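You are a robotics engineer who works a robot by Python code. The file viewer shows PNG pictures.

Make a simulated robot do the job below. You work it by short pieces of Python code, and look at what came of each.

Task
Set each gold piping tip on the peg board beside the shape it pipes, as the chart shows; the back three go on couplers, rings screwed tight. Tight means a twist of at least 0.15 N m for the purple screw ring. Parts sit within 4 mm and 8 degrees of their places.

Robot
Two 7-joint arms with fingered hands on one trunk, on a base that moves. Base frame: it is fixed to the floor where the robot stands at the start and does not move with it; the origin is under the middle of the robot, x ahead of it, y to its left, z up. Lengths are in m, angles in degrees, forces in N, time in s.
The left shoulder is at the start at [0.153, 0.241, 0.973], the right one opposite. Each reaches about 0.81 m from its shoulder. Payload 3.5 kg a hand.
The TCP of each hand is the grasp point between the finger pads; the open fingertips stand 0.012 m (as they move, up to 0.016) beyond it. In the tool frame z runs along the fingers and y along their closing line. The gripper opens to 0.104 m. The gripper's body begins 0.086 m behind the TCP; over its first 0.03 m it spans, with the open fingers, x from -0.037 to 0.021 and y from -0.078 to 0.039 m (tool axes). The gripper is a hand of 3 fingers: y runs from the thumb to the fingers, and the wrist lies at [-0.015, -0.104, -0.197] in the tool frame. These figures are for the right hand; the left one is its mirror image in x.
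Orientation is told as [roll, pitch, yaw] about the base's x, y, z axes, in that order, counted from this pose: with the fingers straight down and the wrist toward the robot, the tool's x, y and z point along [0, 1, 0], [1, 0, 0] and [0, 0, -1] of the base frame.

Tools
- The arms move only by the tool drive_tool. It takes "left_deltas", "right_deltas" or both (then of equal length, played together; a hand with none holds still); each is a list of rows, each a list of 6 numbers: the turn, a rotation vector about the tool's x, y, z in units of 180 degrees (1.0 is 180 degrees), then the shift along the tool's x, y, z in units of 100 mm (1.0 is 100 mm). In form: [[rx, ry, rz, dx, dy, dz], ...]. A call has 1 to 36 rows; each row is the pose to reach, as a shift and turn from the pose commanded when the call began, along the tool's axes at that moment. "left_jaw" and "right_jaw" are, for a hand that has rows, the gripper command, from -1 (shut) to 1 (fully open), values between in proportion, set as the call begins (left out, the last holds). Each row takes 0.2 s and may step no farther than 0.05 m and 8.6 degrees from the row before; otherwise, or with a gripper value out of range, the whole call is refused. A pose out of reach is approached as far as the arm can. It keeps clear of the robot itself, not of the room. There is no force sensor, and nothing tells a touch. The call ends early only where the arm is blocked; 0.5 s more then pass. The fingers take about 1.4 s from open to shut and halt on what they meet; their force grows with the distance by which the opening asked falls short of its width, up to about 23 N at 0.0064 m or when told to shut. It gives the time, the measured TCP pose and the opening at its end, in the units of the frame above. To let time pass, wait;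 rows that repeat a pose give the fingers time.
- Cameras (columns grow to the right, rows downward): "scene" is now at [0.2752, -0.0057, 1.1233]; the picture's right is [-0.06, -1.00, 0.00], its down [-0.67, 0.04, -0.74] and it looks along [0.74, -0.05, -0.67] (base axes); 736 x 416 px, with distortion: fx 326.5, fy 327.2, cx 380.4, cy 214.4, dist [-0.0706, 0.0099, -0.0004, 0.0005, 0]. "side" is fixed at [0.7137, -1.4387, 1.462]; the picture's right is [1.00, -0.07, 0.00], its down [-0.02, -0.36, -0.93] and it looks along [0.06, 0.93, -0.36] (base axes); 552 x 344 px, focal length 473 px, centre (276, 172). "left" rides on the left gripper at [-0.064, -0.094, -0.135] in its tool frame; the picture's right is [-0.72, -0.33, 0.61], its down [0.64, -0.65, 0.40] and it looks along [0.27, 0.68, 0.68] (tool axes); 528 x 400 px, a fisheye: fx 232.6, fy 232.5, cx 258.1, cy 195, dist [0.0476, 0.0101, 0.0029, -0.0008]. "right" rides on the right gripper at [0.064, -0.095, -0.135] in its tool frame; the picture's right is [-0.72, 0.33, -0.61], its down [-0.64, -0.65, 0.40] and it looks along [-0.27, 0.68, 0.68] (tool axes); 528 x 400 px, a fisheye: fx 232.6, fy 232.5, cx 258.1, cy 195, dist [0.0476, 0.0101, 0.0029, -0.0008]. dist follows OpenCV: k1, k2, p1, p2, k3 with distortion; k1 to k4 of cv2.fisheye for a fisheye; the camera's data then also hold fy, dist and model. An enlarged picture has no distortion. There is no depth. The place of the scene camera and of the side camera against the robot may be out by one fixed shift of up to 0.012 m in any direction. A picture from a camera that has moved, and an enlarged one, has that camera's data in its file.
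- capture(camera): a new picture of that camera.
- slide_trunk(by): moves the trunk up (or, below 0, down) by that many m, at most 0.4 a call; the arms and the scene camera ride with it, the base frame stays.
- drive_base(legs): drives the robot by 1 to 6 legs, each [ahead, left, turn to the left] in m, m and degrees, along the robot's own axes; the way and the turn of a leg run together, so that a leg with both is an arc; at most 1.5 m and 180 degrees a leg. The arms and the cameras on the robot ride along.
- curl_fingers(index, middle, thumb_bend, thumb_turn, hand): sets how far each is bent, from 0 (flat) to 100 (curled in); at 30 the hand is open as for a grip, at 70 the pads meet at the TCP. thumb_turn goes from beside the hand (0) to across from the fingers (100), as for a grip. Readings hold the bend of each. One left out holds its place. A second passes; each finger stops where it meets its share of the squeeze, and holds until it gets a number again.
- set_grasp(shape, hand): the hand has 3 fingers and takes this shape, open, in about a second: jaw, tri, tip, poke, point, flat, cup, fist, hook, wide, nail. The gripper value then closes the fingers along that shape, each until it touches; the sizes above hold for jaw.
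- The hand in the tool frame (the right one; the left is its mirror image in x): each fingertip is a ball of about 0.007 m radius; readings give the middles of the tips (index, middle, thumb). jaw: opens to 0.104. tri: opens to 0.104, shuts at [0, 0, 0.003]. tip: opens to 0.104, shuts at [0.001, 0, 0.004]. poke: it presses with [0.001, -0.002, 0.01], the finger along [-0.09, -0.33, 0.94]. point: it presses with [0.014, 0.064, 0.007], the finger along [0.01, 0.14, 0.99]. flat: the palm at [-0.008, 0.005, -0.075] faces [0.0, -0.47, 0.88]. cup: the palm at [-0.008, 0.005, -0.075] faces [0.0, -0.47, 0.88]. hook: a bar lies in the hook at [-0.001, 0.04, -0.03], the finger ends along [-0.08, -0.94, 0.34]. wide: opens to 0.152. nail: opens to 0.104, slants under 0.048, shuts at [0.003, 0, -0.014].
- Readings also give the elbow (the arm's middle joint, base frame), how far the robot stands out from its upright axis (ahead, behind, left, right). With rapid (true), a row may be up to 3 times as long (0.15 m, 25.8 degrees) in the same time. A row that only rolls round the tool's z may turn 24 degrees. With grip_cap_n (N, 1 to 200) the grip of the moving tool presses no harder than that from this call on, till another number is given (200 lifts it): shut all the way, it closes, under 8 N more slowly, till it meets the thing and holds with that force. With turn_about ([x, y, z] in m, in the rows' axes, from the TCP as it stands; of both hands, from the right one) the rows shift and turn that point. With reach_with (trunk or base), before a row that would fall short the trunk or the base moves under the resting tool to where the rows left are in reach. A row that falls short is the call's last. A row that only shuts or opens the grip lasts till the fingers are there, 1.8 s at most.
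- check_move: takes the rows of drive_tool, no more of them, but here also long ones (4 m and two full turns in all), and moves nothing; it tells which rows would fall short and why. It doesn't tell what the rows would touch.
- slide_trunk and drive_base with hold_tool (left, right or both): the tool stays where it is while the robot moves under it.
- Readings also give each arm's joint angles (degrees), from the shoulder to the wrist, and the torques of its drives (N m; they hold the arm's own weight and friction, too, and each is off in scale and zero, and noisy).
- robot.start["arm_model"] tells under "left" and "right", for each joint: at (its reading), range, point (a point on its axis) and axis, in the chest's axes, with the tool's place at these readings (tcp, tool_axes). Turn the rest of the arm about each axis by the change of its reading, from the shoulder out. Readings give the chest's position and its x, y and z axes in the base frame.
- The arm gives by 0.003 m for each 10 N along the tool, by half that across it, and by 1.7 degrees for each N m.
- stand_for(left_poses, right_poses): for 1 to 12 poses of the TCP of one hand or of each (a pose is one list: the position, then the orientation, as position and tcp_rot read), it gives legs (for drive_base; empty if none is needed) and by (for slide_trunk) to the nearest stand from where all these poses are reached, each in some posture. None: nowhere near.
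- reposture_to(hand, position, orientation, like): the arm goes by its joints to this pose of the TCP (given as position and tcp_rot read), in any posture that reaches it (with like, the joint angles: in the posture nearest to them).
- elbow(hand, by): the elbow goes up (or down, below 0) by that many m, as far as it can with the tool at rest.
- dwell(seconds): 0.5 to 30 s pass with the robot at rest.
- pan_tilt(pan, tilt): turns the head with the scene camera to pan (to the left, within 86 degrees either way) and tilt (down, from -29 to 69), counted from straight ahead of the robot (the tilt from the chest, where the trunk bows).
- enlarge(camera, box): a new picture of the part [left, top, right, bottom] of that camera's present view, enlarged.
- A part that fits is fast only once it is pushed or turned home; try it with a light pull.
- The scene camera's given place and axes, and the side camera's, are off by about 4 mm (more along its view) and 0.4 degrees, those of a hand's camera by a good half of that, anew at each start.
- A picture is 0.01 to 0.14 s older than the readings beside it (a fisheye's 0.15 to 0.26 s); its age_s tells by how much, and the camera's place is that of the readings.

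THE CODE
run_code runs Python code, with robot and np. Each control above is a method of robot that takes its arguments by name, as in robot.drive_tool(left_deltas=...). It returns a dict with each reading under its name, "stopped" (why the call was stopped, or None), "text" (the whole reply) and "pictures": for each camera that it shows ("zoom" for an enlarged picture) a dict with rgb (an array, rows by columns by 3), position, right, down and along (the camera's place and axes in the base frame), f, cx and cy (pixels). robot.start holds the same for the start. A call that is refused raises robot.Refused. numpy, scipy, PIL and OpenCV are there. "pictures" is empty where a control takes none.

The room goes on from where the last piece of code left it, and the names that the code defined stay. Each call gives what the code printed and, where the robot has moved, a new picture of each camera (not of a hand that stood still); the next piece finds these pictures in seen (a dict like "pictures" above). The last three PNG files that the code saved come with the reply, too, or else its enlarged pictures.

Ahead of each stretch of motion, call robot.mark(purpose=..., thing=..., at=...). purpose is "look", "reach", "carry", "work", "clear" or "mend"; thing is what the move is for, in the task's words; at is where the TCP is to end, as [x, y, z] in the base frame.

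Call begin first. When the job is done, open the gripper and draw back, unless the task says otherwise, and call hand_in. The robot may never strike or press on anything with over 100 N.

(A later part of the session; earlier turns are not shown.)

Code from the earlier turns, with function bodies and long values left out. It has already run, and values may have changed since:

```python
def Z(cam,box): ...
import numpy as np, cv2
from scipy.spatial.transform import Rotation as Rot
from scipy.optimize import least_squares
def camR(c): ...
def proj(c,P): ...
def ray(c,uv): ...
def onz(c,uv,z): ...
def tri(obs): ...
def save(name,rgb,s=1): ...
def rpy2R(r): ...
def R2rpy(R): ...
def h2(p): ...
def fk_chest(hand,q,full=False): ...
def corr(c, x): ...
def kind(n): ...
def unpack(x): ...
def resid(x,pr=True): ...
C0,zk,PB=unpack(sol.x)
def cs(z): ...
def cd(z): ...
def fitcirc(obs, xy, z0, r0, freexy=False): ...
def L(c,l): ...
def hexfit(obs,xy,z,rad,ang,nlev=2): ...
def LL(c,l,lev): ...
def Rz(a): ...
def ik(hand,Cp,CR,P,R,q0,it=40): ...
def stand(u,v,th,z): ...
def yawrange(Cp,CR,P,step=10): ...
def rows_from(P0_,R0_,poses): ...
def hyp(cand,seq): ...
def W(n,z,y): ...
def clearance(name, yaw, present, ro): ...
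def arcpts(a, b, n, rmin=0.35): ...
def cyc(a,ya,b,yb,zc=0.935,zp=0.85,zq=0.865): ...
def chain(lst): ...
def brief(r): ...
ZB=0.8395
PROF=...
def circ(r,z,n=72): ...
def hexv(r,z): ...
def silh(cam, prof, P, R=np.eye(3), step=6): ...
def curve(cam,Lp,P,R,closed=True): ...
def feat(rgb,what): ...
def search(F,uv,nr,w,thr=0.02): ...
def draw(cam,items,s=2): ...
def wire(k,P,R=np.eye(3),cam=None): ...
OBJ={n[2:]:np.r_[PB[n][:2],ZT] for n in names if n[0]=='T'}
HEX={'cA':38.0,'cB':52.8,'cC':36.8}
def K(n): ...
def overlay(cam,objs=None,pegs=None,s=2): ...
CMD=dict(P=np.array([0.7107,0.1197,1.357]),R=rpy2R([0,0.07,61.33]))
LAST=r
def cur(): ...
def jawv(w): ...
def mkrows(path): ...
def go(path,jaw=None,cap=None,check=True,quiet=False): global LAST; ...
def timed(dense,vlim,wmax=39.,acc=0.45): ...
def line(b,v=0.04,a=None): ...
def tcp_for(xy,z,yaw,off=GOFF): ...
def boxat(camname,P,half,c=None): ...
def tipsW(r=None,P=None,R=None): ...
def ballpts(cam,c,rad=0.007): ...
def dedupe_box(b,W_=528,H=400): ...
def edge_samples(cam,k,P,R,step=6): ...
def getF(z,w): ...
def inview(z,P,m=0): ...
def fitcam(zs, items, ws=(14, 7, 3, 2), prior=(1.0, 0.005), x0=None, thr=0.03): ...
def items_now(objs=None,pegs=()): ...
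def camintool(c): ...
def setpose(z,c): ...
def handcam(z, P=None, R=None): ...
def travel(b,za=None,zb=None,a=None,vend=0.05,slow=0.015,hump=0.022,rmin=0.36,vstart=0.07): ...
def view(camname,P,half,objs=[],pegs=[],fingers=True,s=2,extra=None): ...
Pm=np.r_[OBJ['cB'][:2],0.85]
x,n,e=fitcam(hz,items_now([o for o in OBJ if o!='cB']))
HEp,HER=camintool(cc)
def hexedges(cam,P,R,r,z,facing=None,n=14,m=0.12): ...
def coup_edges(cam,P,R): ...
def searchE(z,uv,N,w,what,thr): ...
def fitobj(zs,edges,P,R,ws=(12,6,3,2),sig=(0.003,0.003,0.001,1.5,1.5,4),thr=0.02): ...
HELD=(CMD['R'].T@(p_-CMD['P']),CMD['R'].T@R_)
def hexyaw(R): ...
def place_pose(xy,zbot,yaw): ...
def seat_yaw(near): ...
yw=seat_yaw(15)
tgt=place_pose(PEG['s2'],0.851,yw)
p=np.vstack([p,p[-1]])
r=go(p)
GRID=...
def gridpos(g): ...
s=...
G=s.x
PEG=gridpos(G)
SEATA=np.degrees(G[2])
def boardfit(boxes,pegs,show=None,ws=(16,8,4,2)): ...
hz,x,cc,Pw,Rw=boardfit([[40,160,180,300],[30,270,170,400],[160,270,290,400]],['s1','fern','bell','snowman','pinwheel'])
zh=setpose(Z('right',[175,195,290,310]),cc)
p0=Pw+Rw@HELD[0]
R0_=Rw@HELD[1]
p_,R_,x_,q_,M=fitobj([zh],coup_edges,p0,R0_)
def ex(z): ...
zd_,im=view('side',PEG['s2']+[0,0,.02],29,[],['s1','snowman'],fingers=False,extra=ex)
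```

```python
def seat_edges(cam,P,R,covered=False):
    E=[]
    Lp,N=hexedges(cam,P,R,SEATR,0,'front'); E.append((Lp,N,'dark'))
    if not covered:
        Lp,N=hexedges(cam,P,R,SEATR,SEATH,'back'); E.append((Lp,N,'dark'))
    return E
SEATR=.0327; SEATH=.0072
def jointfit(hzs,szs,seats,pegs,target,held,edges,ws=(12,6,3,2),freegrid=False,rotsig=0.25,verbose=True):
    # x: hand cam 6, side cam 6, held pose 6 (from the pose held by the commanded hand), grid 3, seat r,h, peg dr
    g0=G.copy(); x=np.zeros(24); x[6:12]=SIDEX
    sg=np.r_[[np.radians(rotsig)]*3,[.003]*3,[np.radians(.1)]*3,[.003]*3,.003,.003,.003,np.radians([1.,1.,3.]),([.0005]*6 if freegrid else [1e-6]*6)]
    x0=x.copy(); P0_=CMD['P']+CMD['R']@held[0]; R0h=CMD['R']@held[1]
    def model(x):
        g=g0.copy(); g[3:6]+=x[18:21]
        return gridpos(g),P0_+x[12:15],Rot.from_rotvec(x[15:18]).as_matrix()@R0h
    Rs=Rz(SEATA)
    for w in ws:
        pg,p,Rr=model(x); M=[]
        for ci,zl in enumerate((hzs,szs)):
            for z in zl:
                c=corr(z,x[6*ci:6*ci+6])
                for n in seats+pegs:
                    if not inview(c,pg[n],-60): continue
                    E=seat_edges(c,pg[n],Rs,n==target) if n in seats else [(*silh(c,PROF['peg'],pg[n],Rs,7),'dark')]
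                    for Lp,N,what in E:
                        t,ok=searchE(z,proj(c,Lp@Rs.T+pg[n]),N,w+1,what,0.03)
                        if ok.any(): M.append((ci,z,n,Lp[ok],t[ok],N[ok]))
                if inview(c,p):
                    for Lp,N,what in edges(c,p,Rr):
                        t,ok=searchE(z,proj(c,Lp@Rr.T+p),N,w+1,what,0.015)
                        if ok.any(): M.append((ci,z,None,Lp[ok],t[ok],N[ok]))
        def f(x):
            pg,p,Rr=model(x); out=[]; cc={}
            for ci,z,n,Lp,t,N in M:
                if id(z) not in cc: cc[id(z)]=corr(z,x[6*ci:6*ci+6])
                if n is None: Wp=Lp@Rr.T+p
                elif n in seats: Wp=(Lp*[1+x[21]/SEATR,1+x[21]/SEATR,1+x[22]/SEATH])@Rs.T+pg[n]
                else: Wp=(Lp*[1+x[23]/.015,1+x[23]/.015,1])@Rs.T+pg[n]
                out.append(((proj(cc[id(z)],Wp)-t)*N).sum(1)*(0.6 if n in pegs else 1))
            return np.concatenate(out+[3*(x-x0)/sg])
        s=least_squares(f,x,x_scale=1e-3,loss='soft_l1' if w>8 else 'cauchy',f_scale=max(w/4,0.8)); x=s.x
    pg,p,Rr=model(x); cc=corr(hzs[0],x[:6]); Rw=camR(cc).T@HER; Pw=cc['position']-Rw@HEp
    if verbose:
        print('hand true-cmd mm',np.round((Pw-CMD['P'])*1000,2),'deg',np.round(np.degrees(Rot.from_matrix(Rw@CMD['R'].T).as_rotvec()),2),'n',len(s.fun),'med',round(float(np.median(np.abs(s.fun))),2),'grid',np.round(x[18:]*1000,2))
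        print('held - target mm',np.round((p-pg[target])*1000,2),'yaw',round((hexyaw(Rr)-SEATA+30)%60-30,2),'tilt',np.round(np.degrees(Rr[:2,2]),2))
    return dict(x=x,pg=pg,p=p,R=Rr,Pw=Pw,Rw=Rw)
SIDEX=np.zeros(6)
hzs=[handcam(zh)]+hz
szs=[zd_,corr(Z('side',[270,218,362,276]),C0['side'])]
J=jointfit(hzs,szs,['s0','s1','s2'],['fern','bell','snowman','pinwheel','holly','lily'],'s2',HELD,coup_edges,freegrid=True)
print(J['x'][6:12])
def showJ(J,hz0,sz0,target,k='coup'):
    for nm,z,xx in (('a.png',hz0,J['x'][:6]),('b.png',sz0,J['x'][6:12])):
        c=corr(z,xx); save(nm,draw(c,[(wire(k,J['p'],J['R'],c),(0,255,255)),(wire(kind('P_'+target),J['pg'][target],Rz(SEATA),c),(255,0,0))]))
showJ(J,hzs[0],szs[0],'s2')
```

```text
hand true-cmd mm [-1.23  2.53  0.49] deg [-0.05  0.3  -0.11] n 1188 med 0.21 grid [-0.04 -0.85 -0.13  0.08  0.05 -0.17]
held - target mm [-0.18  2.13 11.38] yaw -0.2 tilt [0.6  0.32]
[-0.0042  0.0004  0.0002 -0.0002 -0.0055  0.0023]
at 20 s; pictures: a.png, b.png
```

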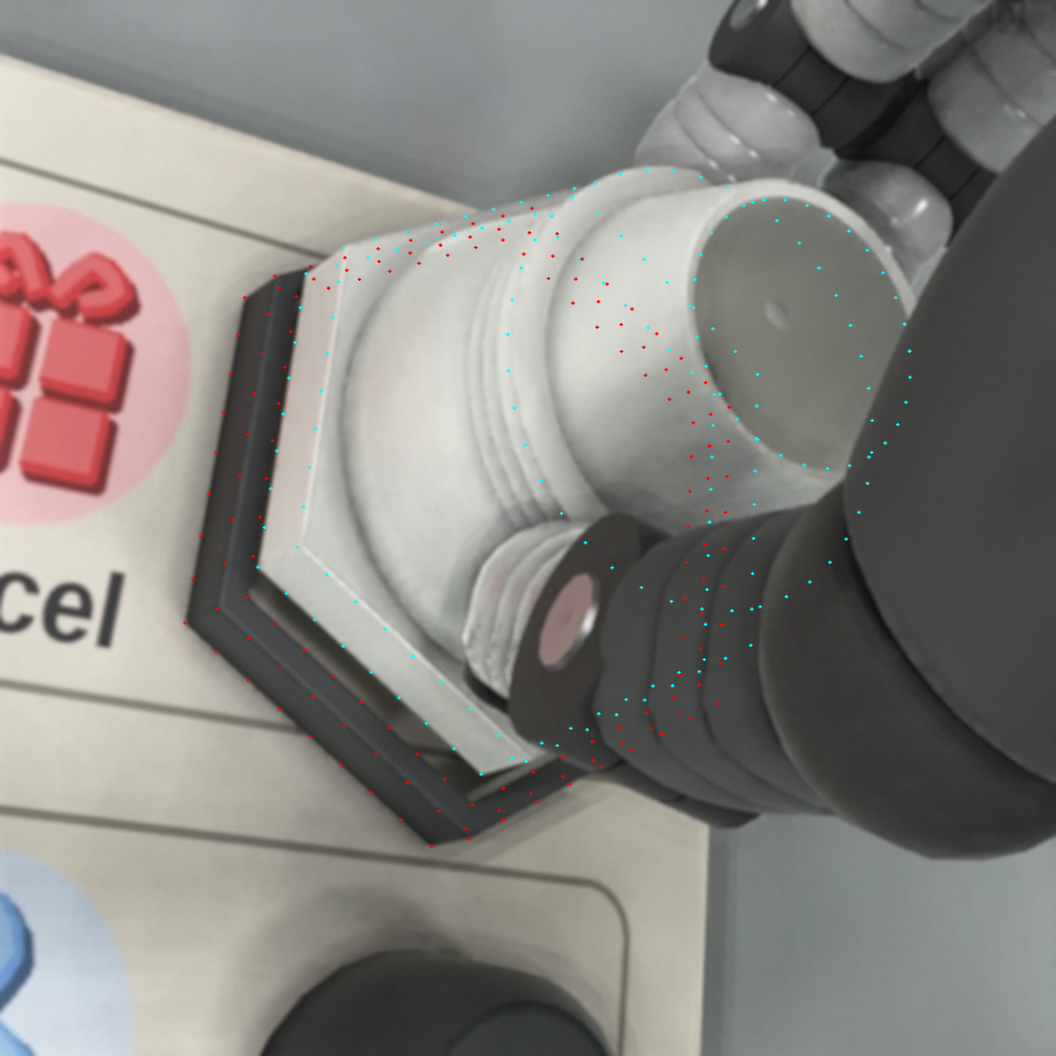

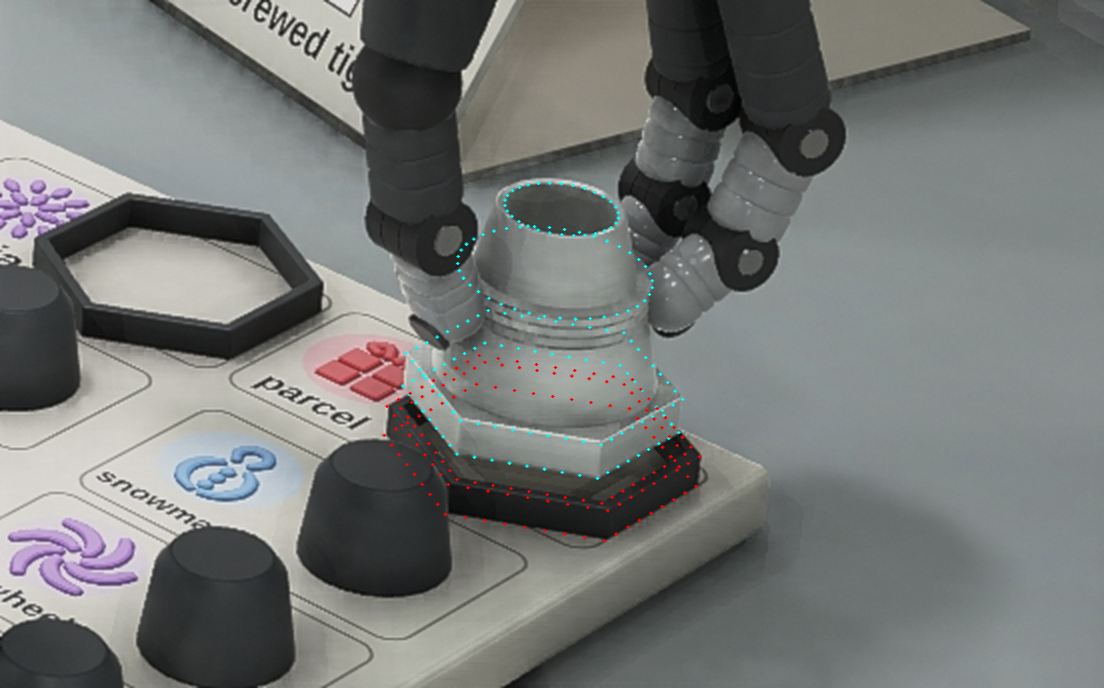

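```python
G[3:6]+=J['x'][18:21]; PEG=gridpos(G); SIDEX=J['x'][6:12].copy()
HELD=(J['Rw'].T@(J['p']-J['Pw']),J['Rw'].T@J['R'])
DEV=[(cur(),J['Pw']-CMD['P'])]
d=J['p']-J['pg']['s2']; a=cur(); b=a+[-d[0],-d[1],-0.002,0.2]
zrest=a[2]-d[2]
p=[b,b+[0,0,-0.0012,0],np.r_[b[:2],zrest+0.0065,b[3]],np.r_[b[:2],zrest+0.0045,b[3]],np.r_[b[:2],zrest+0.0045,b[3]]]
r=go(p)
hzs=[handcam(Z('right',b)) for b in ([175,195,290,310],[40,160,180,300],[160,270,290,400])]
szs=[corr(Z('side',[340,215,432,273]),C0['side'])]
J=jointfit(hzs,szs,['s1','s2'],['fern','snowman','pinwheel'],'s2',HELD,coup_edges); showJ(J,hzs[0],szs[0],'s2')
```

```text
t 20.9 n 5 stop None cmd [ 1.08   -0.4129  0.8753 15.0046] err mm [ 3.2 -1.5  1.6] deg [ 0.14  0.24 -0.1 ] open 0.0315 elbow [0.7557, -0.4497, 1.2223] q [  97  107 -134   59  134  -19  -26]
hand true-cmd mm [-0.6   2.3   1.07] deg [-0.29  0.51 -0.37] n 822 med 0.28 grid [-0.  0.  0.  0.  0. -0.]
held - target mm [0.32 0.58 5.93] yaw -1.95 tilt [ 0.8 -0.1]
at 21 s; pictures: scene, right, side, a.png, b.png
```

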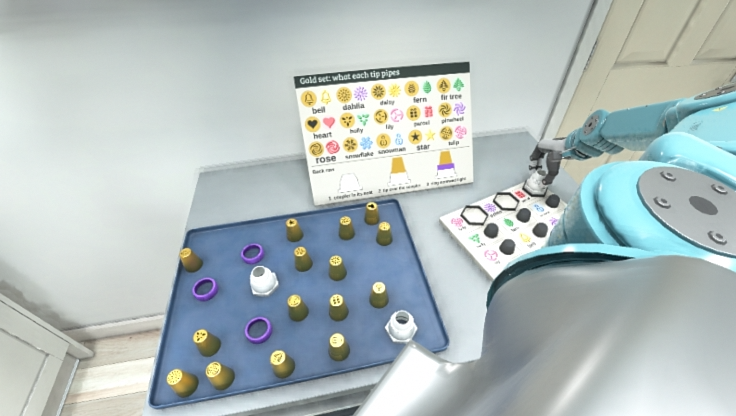

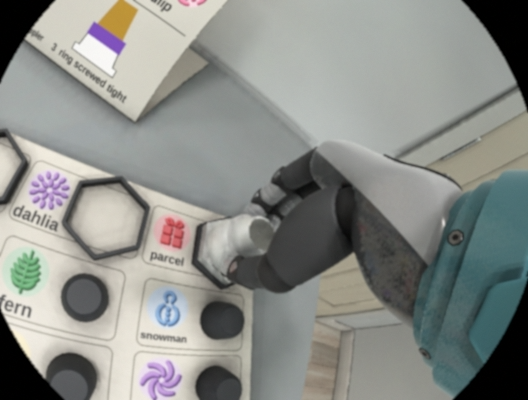

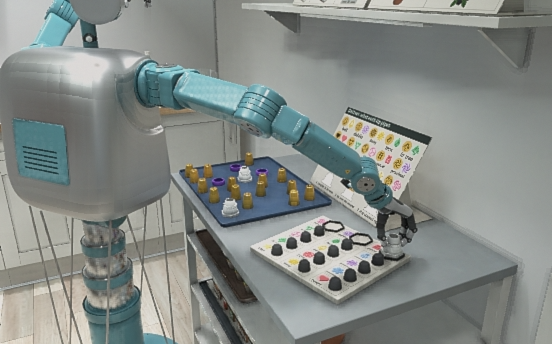

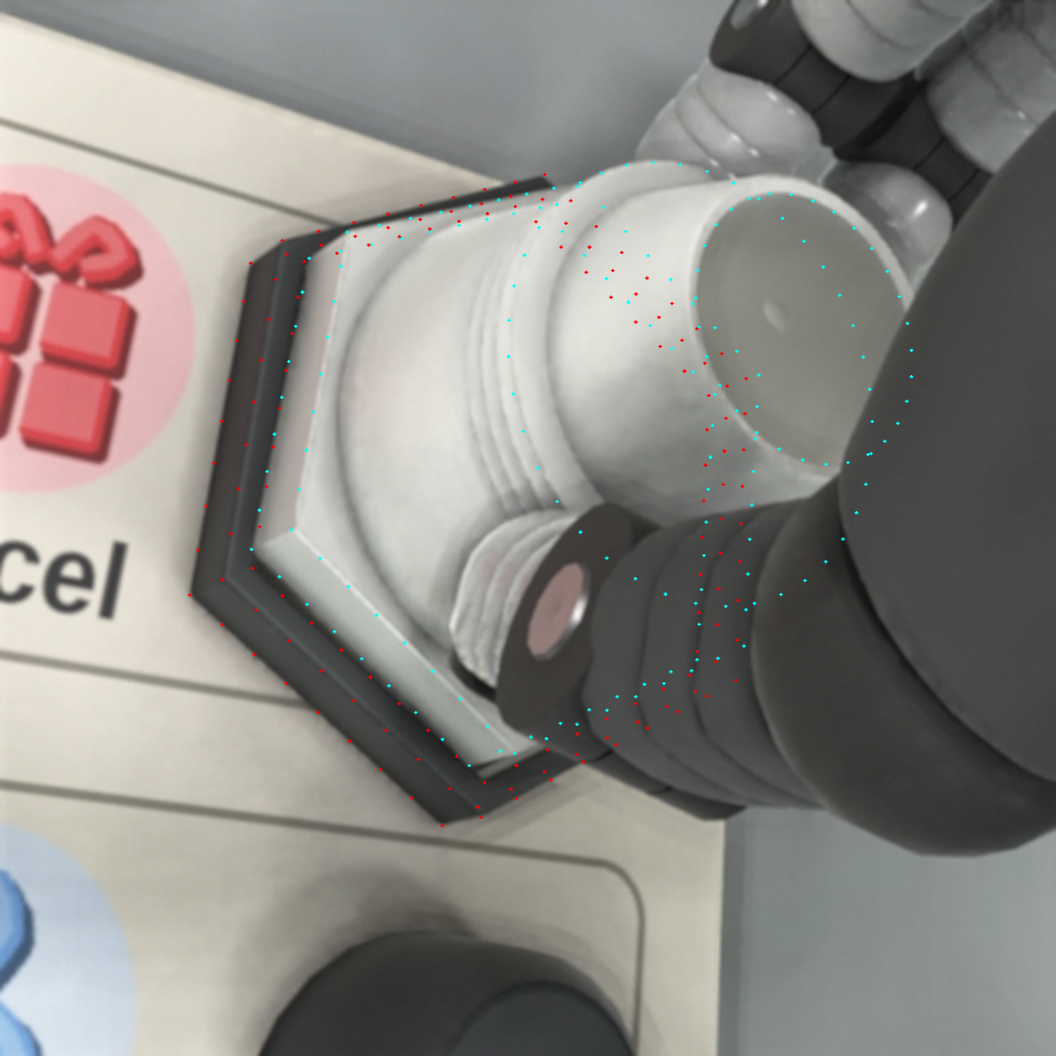

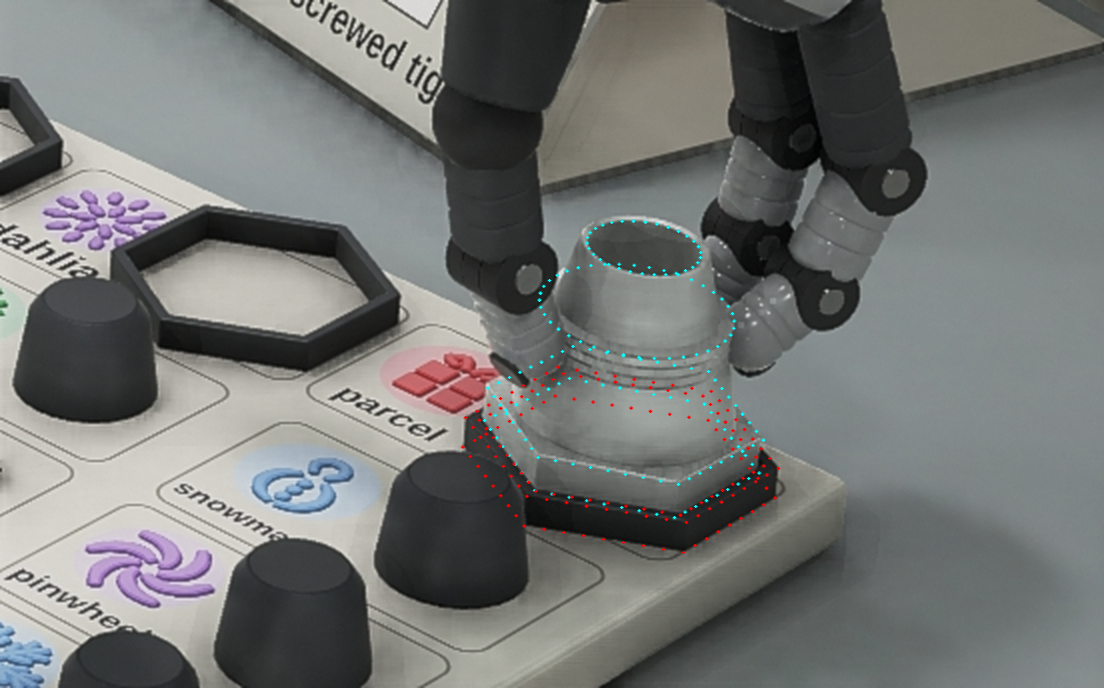

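```python
brief(LAST)
HELD=(J['Rw'].T@(J['p']-J['Pw']),J['Rw'].T@J['R']); print(HELD[0])
a=cur(); b=a+[-0.0003,-0.0006,0,1.8]
p=[(a+b)/2+[0,0,0.0003,0],b,b+[0,0,-0.001,0],b+[0,0,-0.002,0],b+[0,0,-0.002,0]]
r=go(p); brief(r)
hzs=[handcam(Z('right',b)) for b in ([175,195,290,310],[40,160,180,300],[160,270,290,400])]
szs=[corr(Z('side',[340,215,432,273]),C0['side'])]
def coup_edges_top(cam,P,R):
    E=coup_edges(cam,P,R); return [E[0],E[2],E[3]]
J=jointfit(hzs,szs,['s1','s2'],['fern','snowman','pinwheel'],'s2',HELD,coup_edges_top); showJ(J,hzs[0],szs[0],'s2')
```

```text
t 20.9 stopped None pos [1.0832, -0.4144, 0.8769] rot [0.2, 0.2, 14.9] open 0.0315 elbow [0.7557, -0.4497, 1.2223] 
 q [97.0, 107.4, -133.7, 58.7, 134.0, -19.2, -26.2] tq [0.34, -1.77, 2.65, -1.38, 0.32, 0.12, -0.04] 
 tips [[0.0064, 0.0224, 0.004], [-0.0107, 0.0203, 0.0035], [0.0006, -0.0247, 0.0025]] chest [0.306, -0.1493, 1.248] base [0.2918, -0.18, 61.4]
[-0.0011 -0.      0.031 ]
t 22.0 n 5 stop None cmd [ 1.0797 -0.4135  0.8733 16.8046] err mm [ 1.6 -1.1 -0.2] deg [-0.03  0.1  -0.1 ] open 0.0314 elbow [0.7498, -0.4521, 1.2182] q [ 101  108 -136   58  134  -21  -30]
t 22.0 stopped None pos [1.0813, -0.4146, 0.8731] rot [0.0, 0.1, 16.7] open 0.0314 elbow [0.7498, -0.4521, 1.2182] 
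 q [101.0, 108.1, -135.8, 57.7, 134.5, -20.7, -30.2] tq [-0.05, -1.87, 2.53, -1.61, 0.21, 0.05, -0.13] 
 tips [[0.0046, 0.022, 0.0042], [-0.0107, 0.0203, 0.0035], [0.0006, -0.0247, 0.0025]] chest [0.3064, -0.1492, 1.248] base [0.2918, -0.18, 61.4]
hand true-cmd mm [-1.22  2.86  0.89] deg [-0.24  0.43 -0.3 ] n 775 med 0.33 grid [-0. -0. -0.  0.  0. -0.]
held - target mm [-0.09 -0.16  3.68] yaw 0.32 tilt [-0.11  0.46]
at 22 s; pictures: scene, right, side, a.png, b.png
```

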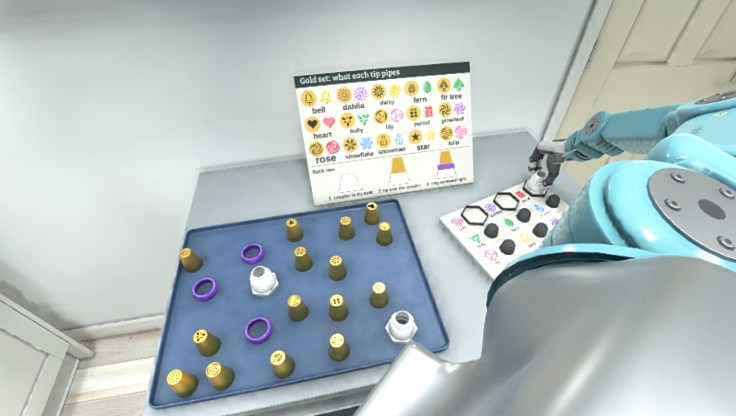

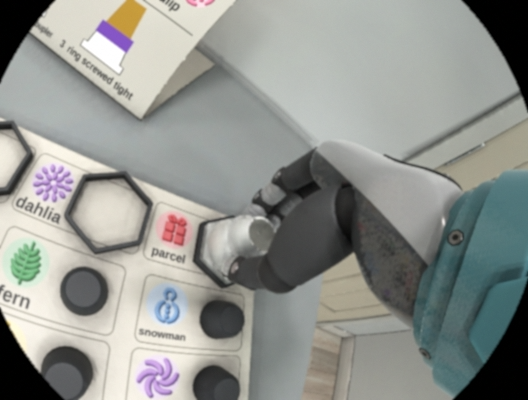

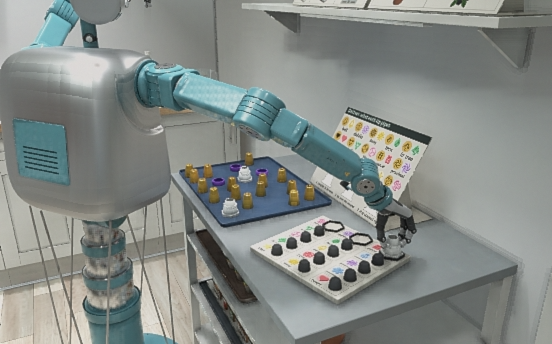

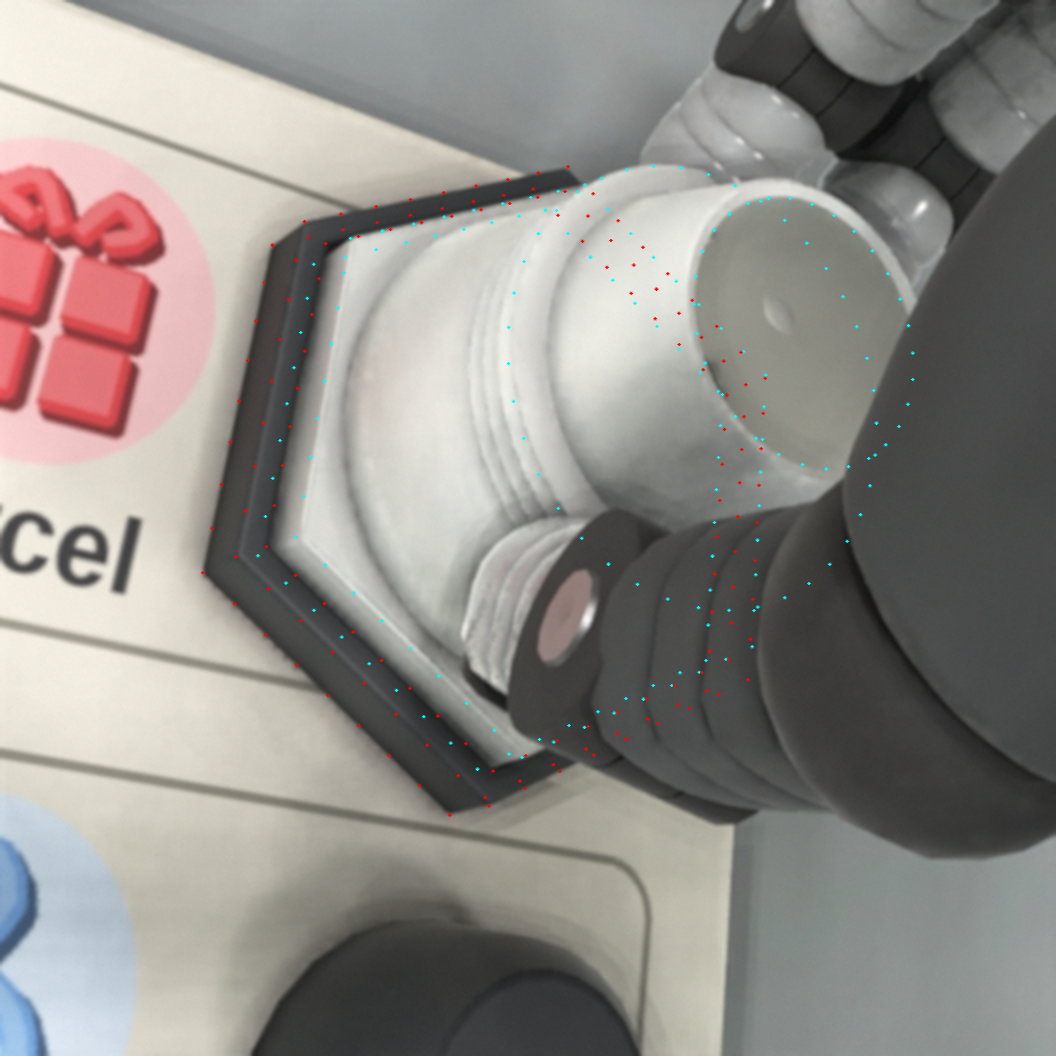

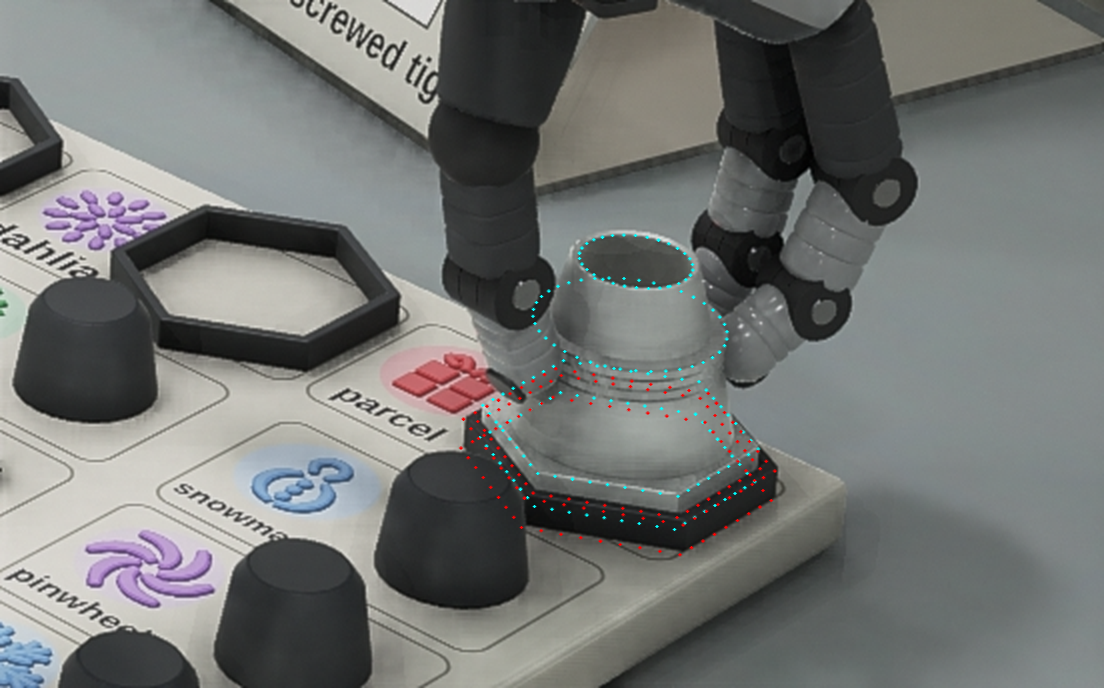

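```python
a=cur()
p=[a+[0,0,-0.002,0],a+[0,0,-0.0035,0],a+[0,0,-0.0042,0],a+[0,0,-0.0042,0]]
r=go(p); brief(r)
HELD=(J['Rw'].T@(J['p']-J['Pw']),J['Rw'].T@J['R'])
hzs=[handcam(Z('right',b)) for b in ([175,195,290,310],[40,160,180,300],[160,270,290,400])]
szs=[corr(Z('side',[340,215,432,273]),C0['side'])]
J=jointfit(hzs,szs,['s1','s2'],['fern','snowman','pinwheel'],'s2',HELD,coup_edges_top); showJ(J,hzs[0],szs[0],'s2')
```

```text
t 23.0 n 4 stop None cmd [ 1.0797 -0.4135  0.8691 16.8046] err mm [ 1.2 -2.1  0.4] deg [ 0.07  0.12 -0.1 ] open 0.0311 elbow [0.7481, -0.4495, 1.2155] q [ 103  108 -138   57  135  -21  -31]
t 23.0 stopped None pos [1.0809, -0.4156, 0.8695] rot [0.1, 0.1, 16.7] open 0.0311 elbow [0.7481, -0.4495, 1.2155] 
 q [102.9, 108.0, -137.5, 57.0, 135.1, -20.7, -31.1] tq [-0.64, -1.32, 2.35, -0.81, -0.01, -0.27, -0.03] 
 tips [[0.0046, 0.022, 0.0042], [-0.0107, 0.0203, 0.0035], [0.0006, -0.0247, 0.0025]] chest [0.3062, -0.1492, 1.248] base [0.2918, -0.18, 61.4]
hand true-cmd mm [-1.17  2.42  0.69] deg [-0.24  0.31 -0.26] n 772 med 0.27 grid [ 0. -0.  0.  0.  0. -0.]
held - target mm [ 0.16 -0.5  -0.13] yaw 0.56 tilt [-0.81  0.5 ]
at 23 s; pictures: scene, side, a.png, b.png
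```

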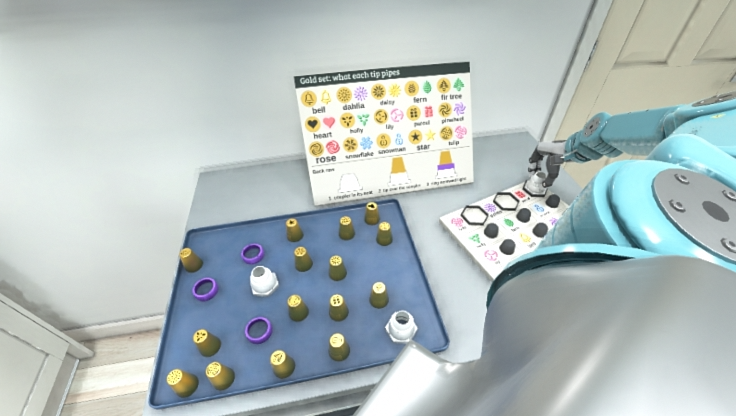

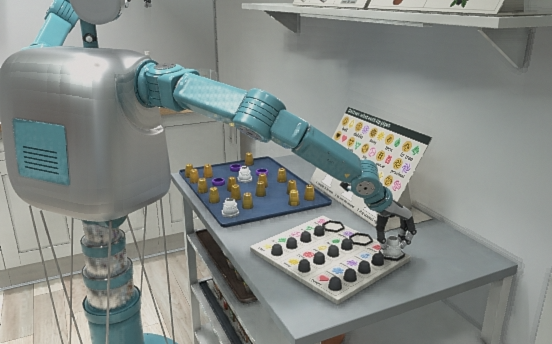

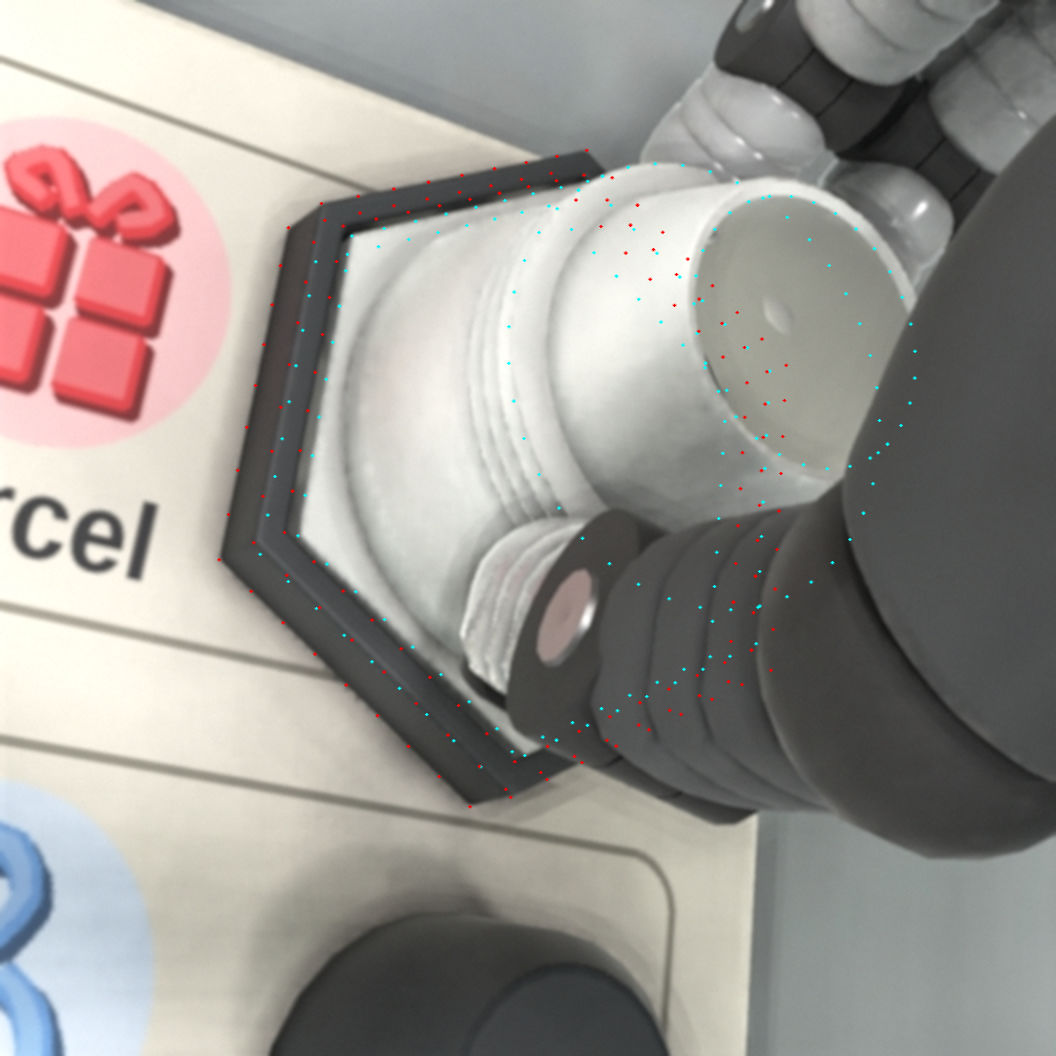

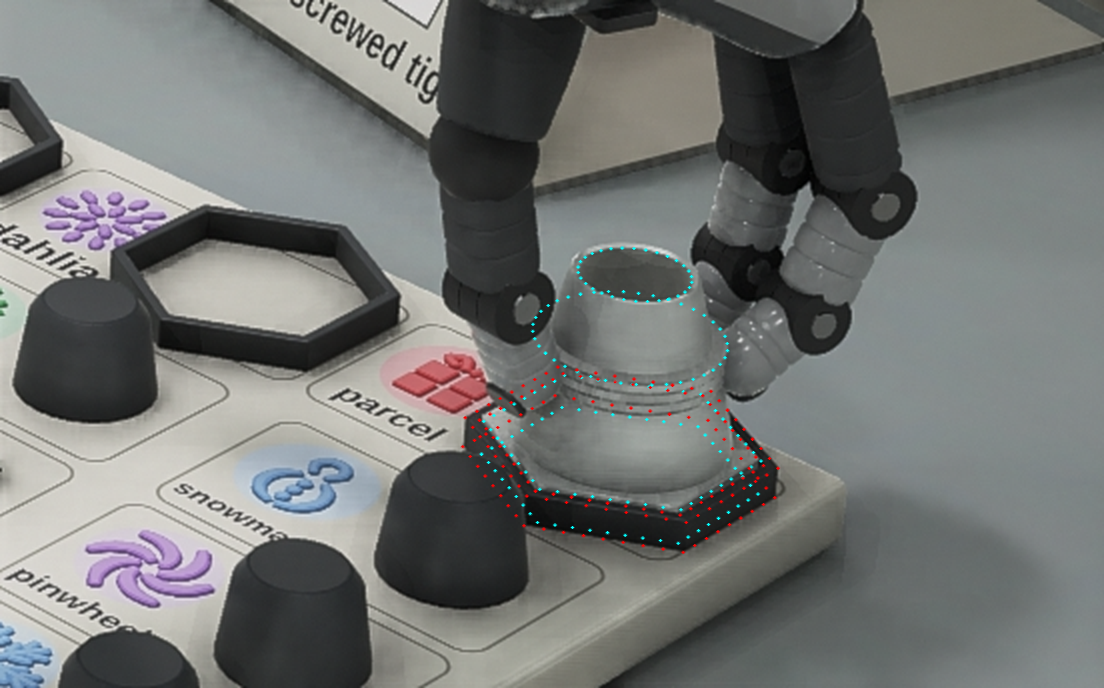

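```python
DEV=[(np.array([0.7949,-0.0798,0.857,90]),np.zeros(3)),(cur(),np.array([-1.2,2.45,0.6])/1000)]
def trayfit(skip=()):
    its=items_now([o for o in OBJ if o not in skip]); c0=handcam(robot.capture(camera='right')['pictures']['right'])
    boxes=[];us=[]
    for k,P,R in sorted(its,key=lambda t:np.linalg.norm(t[1]-c0['position'])):
        u=proj(c0,P+[0,0,.02])[0]; rr=np.hypot(u[0]-258,u[1]-195)
        if rr>235 or not(25<u[1]<380): continue
        if u[0]>225 and 140<u[1]<320: continue
        if any(np.abs(u-v).max()<38 for v in us): continue
        us.append(u); boxes.append(dedupe_box([u[0]-60,u[1]-60,u[0]+60,u[1]+60]))
        if len(boxes)==5: break
    hz=[handcam(Z('right',b)) for b in boxes]
    x,n,e=fitcam(hz,its,ws=(18,9,4,2),prior=(0.08,0.004)); cc=corr(hz[0],x)
    Rw=camR(cc).T@HER; Pw=cc['position']-Rw@HEp
    print('hand true-cmd mm',np.round((Pw-CMD['P'])*1000,2),'deg',np.round(np.degrees(Rot.from_matrix(Rw@CMD['R'].T).as_rotvec()),2),n,round(e,2),len(boxes))
    return Pw,Rw,cc
robot.mark(purpose='clear',thing='coupler in the parcel seat',at=list(map(float,cur()[:3]+[0,0,0.04])))
r=go([cur()],jaw=jawv(0.058))
g=tcp_for(OBJ['cA'],0.8572,130)
p=travel(g,za=0.903,zb=0.892,hump=0.015); p=np.vstack([p,p[-1]]); print(len(p)); print(p[::3])
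robot.mark(purpose='reach',thing='coupler',at=list(map(float,g[:3])))
r=go(p)
Pw,Rw,cc=trayfit()
```

```text
t 24.4 n 1 stop None cmd [ 1.0797 -0.4135  0.8691 16.8046] err mm [ 2.1 -1.6  0.1] deg [ 0.04  0.22 -0.1 ] open 0.058 elbow [0.7481, -0.4495, 1.2155] q [ 103  108 -138   57  135  -21  -31]
22
[[  1.0797  -0.4135   0.8802  16.8046]
 [  1.0428  -0.382    0.9177  27.5455]
 [  0.9621  -0.3156   0.9156  50.7189]
 [  0.8785  -0.2532   0.9124  73.8923]
 [  0.7916  -0.1956   0.9093  97.0658]
 [  0.7022  -0.1421   0.9071 120.148 ]
 [  0.6636  -0.1199   0.8768 130.    ]
 [  0.6636  -0.1199   0.8572 130.    ]]
t 29.0 n 22 stop None cmd [  0.6636  -0.1199   0.8572 130.    ] err mm [ 2.7 -0.  -0.7] deg [-0.23 -0.19 -0.2 ] open 0.0583 elbow [0.7905, -0.4006, 1.2364] q [  75   95 -119  131   89  -22  -51]
hand true-cmd mm [-0.42  0.56  3.17] deg [-0.15 -0.23 -0.48] 263 0.5 2
at 29 s; pictures: scene, right, side, 110_zoom.png, 111_zoom.png
```

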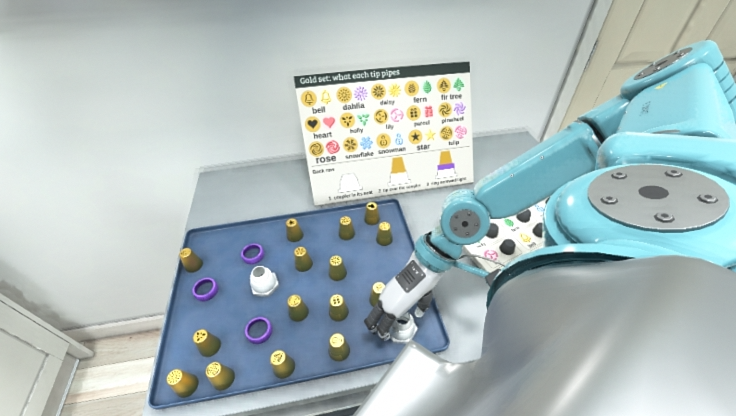

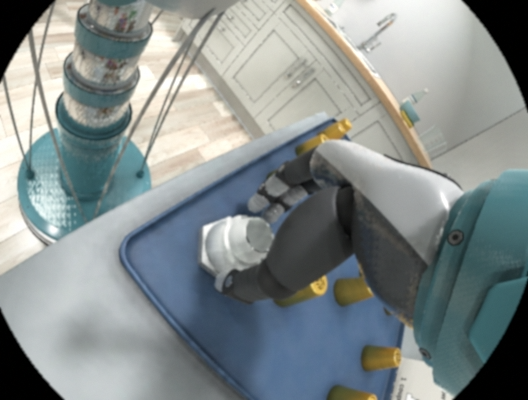

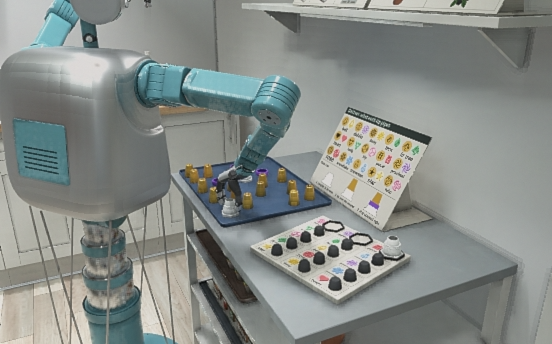

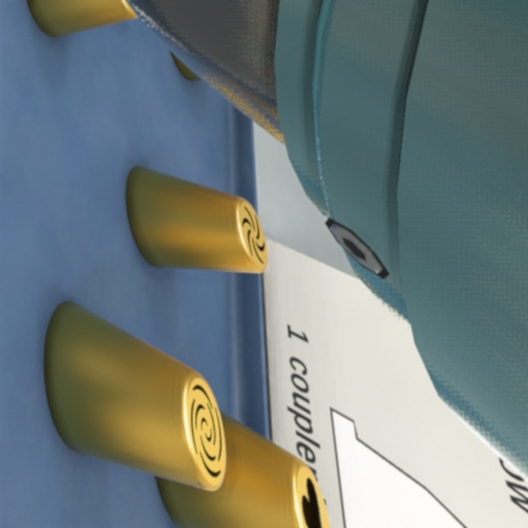

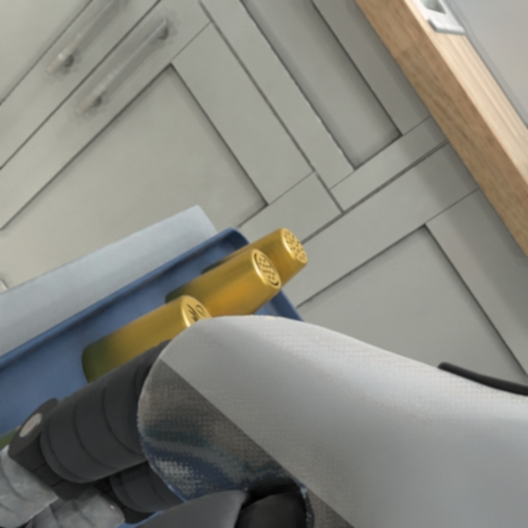

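```python
HBOX=[175,195,290,310]
def inhand(k,P,R,edges,zsig=0.0004,box=HBOX,ws=(24,12,6,3,2),tilt=0.5,name='a.png'):
    z=handcam(Z('right',box))
    p,Rr,x,q,M=fitobj([z],edges,P,R,ws=ws,sig=(.004,.004,zsig,tilt,tilt,4))
    h=(CMD['R'].T@(p-CMD['P']),CMD['R'].T@Rr)
    print('shift mm',np.round(x[:3]*1000,2),'deg',np.round(np.degrees(x[3:]),2),q,'in tool mm',np.round(h[0]*1000,2))
    if name: save(name,draw(z,[(wire(k,p,Rr,z),(255,0,0))],1 if name=='s.png' else 2))
    return h,p,Rr
h,p_,R_=inhand('coup',OBJ['cA'],Rz(HEX['cA']),coup_edges)
```

```text
shift mm [-0.7  -0.54  8.42] deg [9.67 1.9  2.03] (53, 0.4) in tool mm [-0.62  0.34 22.78]
at 29 s; pictures: a.png
```

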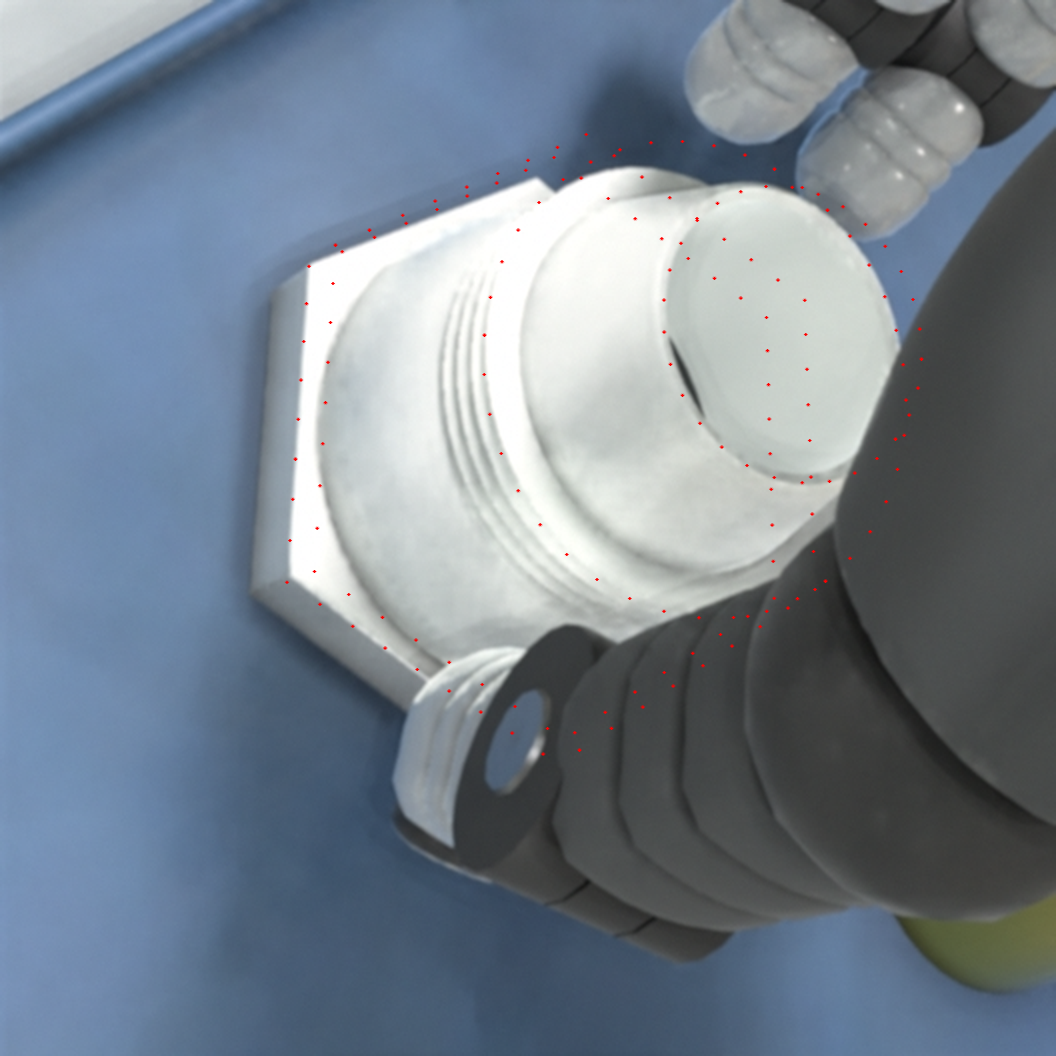

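```python
def rob(e,c): return np.sign(e)*c*np.sqrt(np.log1p((e/c)**2))
def fitobj(zs,edges,P,R,ws=(12,6,3,2),sig=(0.003,0.003,0.001,1.5,1.5,4),thr=0.015):
    x=np.zeros(6); sg=np.r_[sig[:3],np.radians(sig[3:])]
    def pose(x): return P+x[:3],Rot.from_rotvec(x[3:]).as_matrix()@R
    for w in ws:
        p,Rr=pose(x); M=[]
        for z in zs:
            for Lp,N,what in edges(z,p,Rr):
                if what=='any' and w>6: continue
                t,ok=searchE(z,proj(z,Lp@Rr.T+p),N,w+1,what,thr)
                if ok.any(): M.append((z,Lp[ok],t[ok],N[ok]))
        def f(x):
            p,Rr=pose(x); return np.concatenate([rob(((proj(z,Lp@Rr.T+p)-t)*N).sum(1),max(w/4,0.7)) for z,Lp,t,N in M]+[max(2,w/2)*x/sg])
        s=least_squares(f,x,x_scale=1e-3); x=s.x
    p,Rr=pose(x); return p,Rr,x,(len(s.fun)-6,round(float(np.median(np.abs(s.fun[:-6]))),2)),M
h,p_,R_=inhand('coup',OBJ['cA'],Rz(HEX['cA']),coup_edges,ws=(18,12,6,3,2),zsig=0.001,tilt=0.2)
```

```text
shift mm [-0.15 -1.59 -0.68] deg [ 0.06 -0.02  0.17] (67, 0.31) in tool mm [-0.36 -0.82 31.88]
at 29 s; pictures: a.png
```

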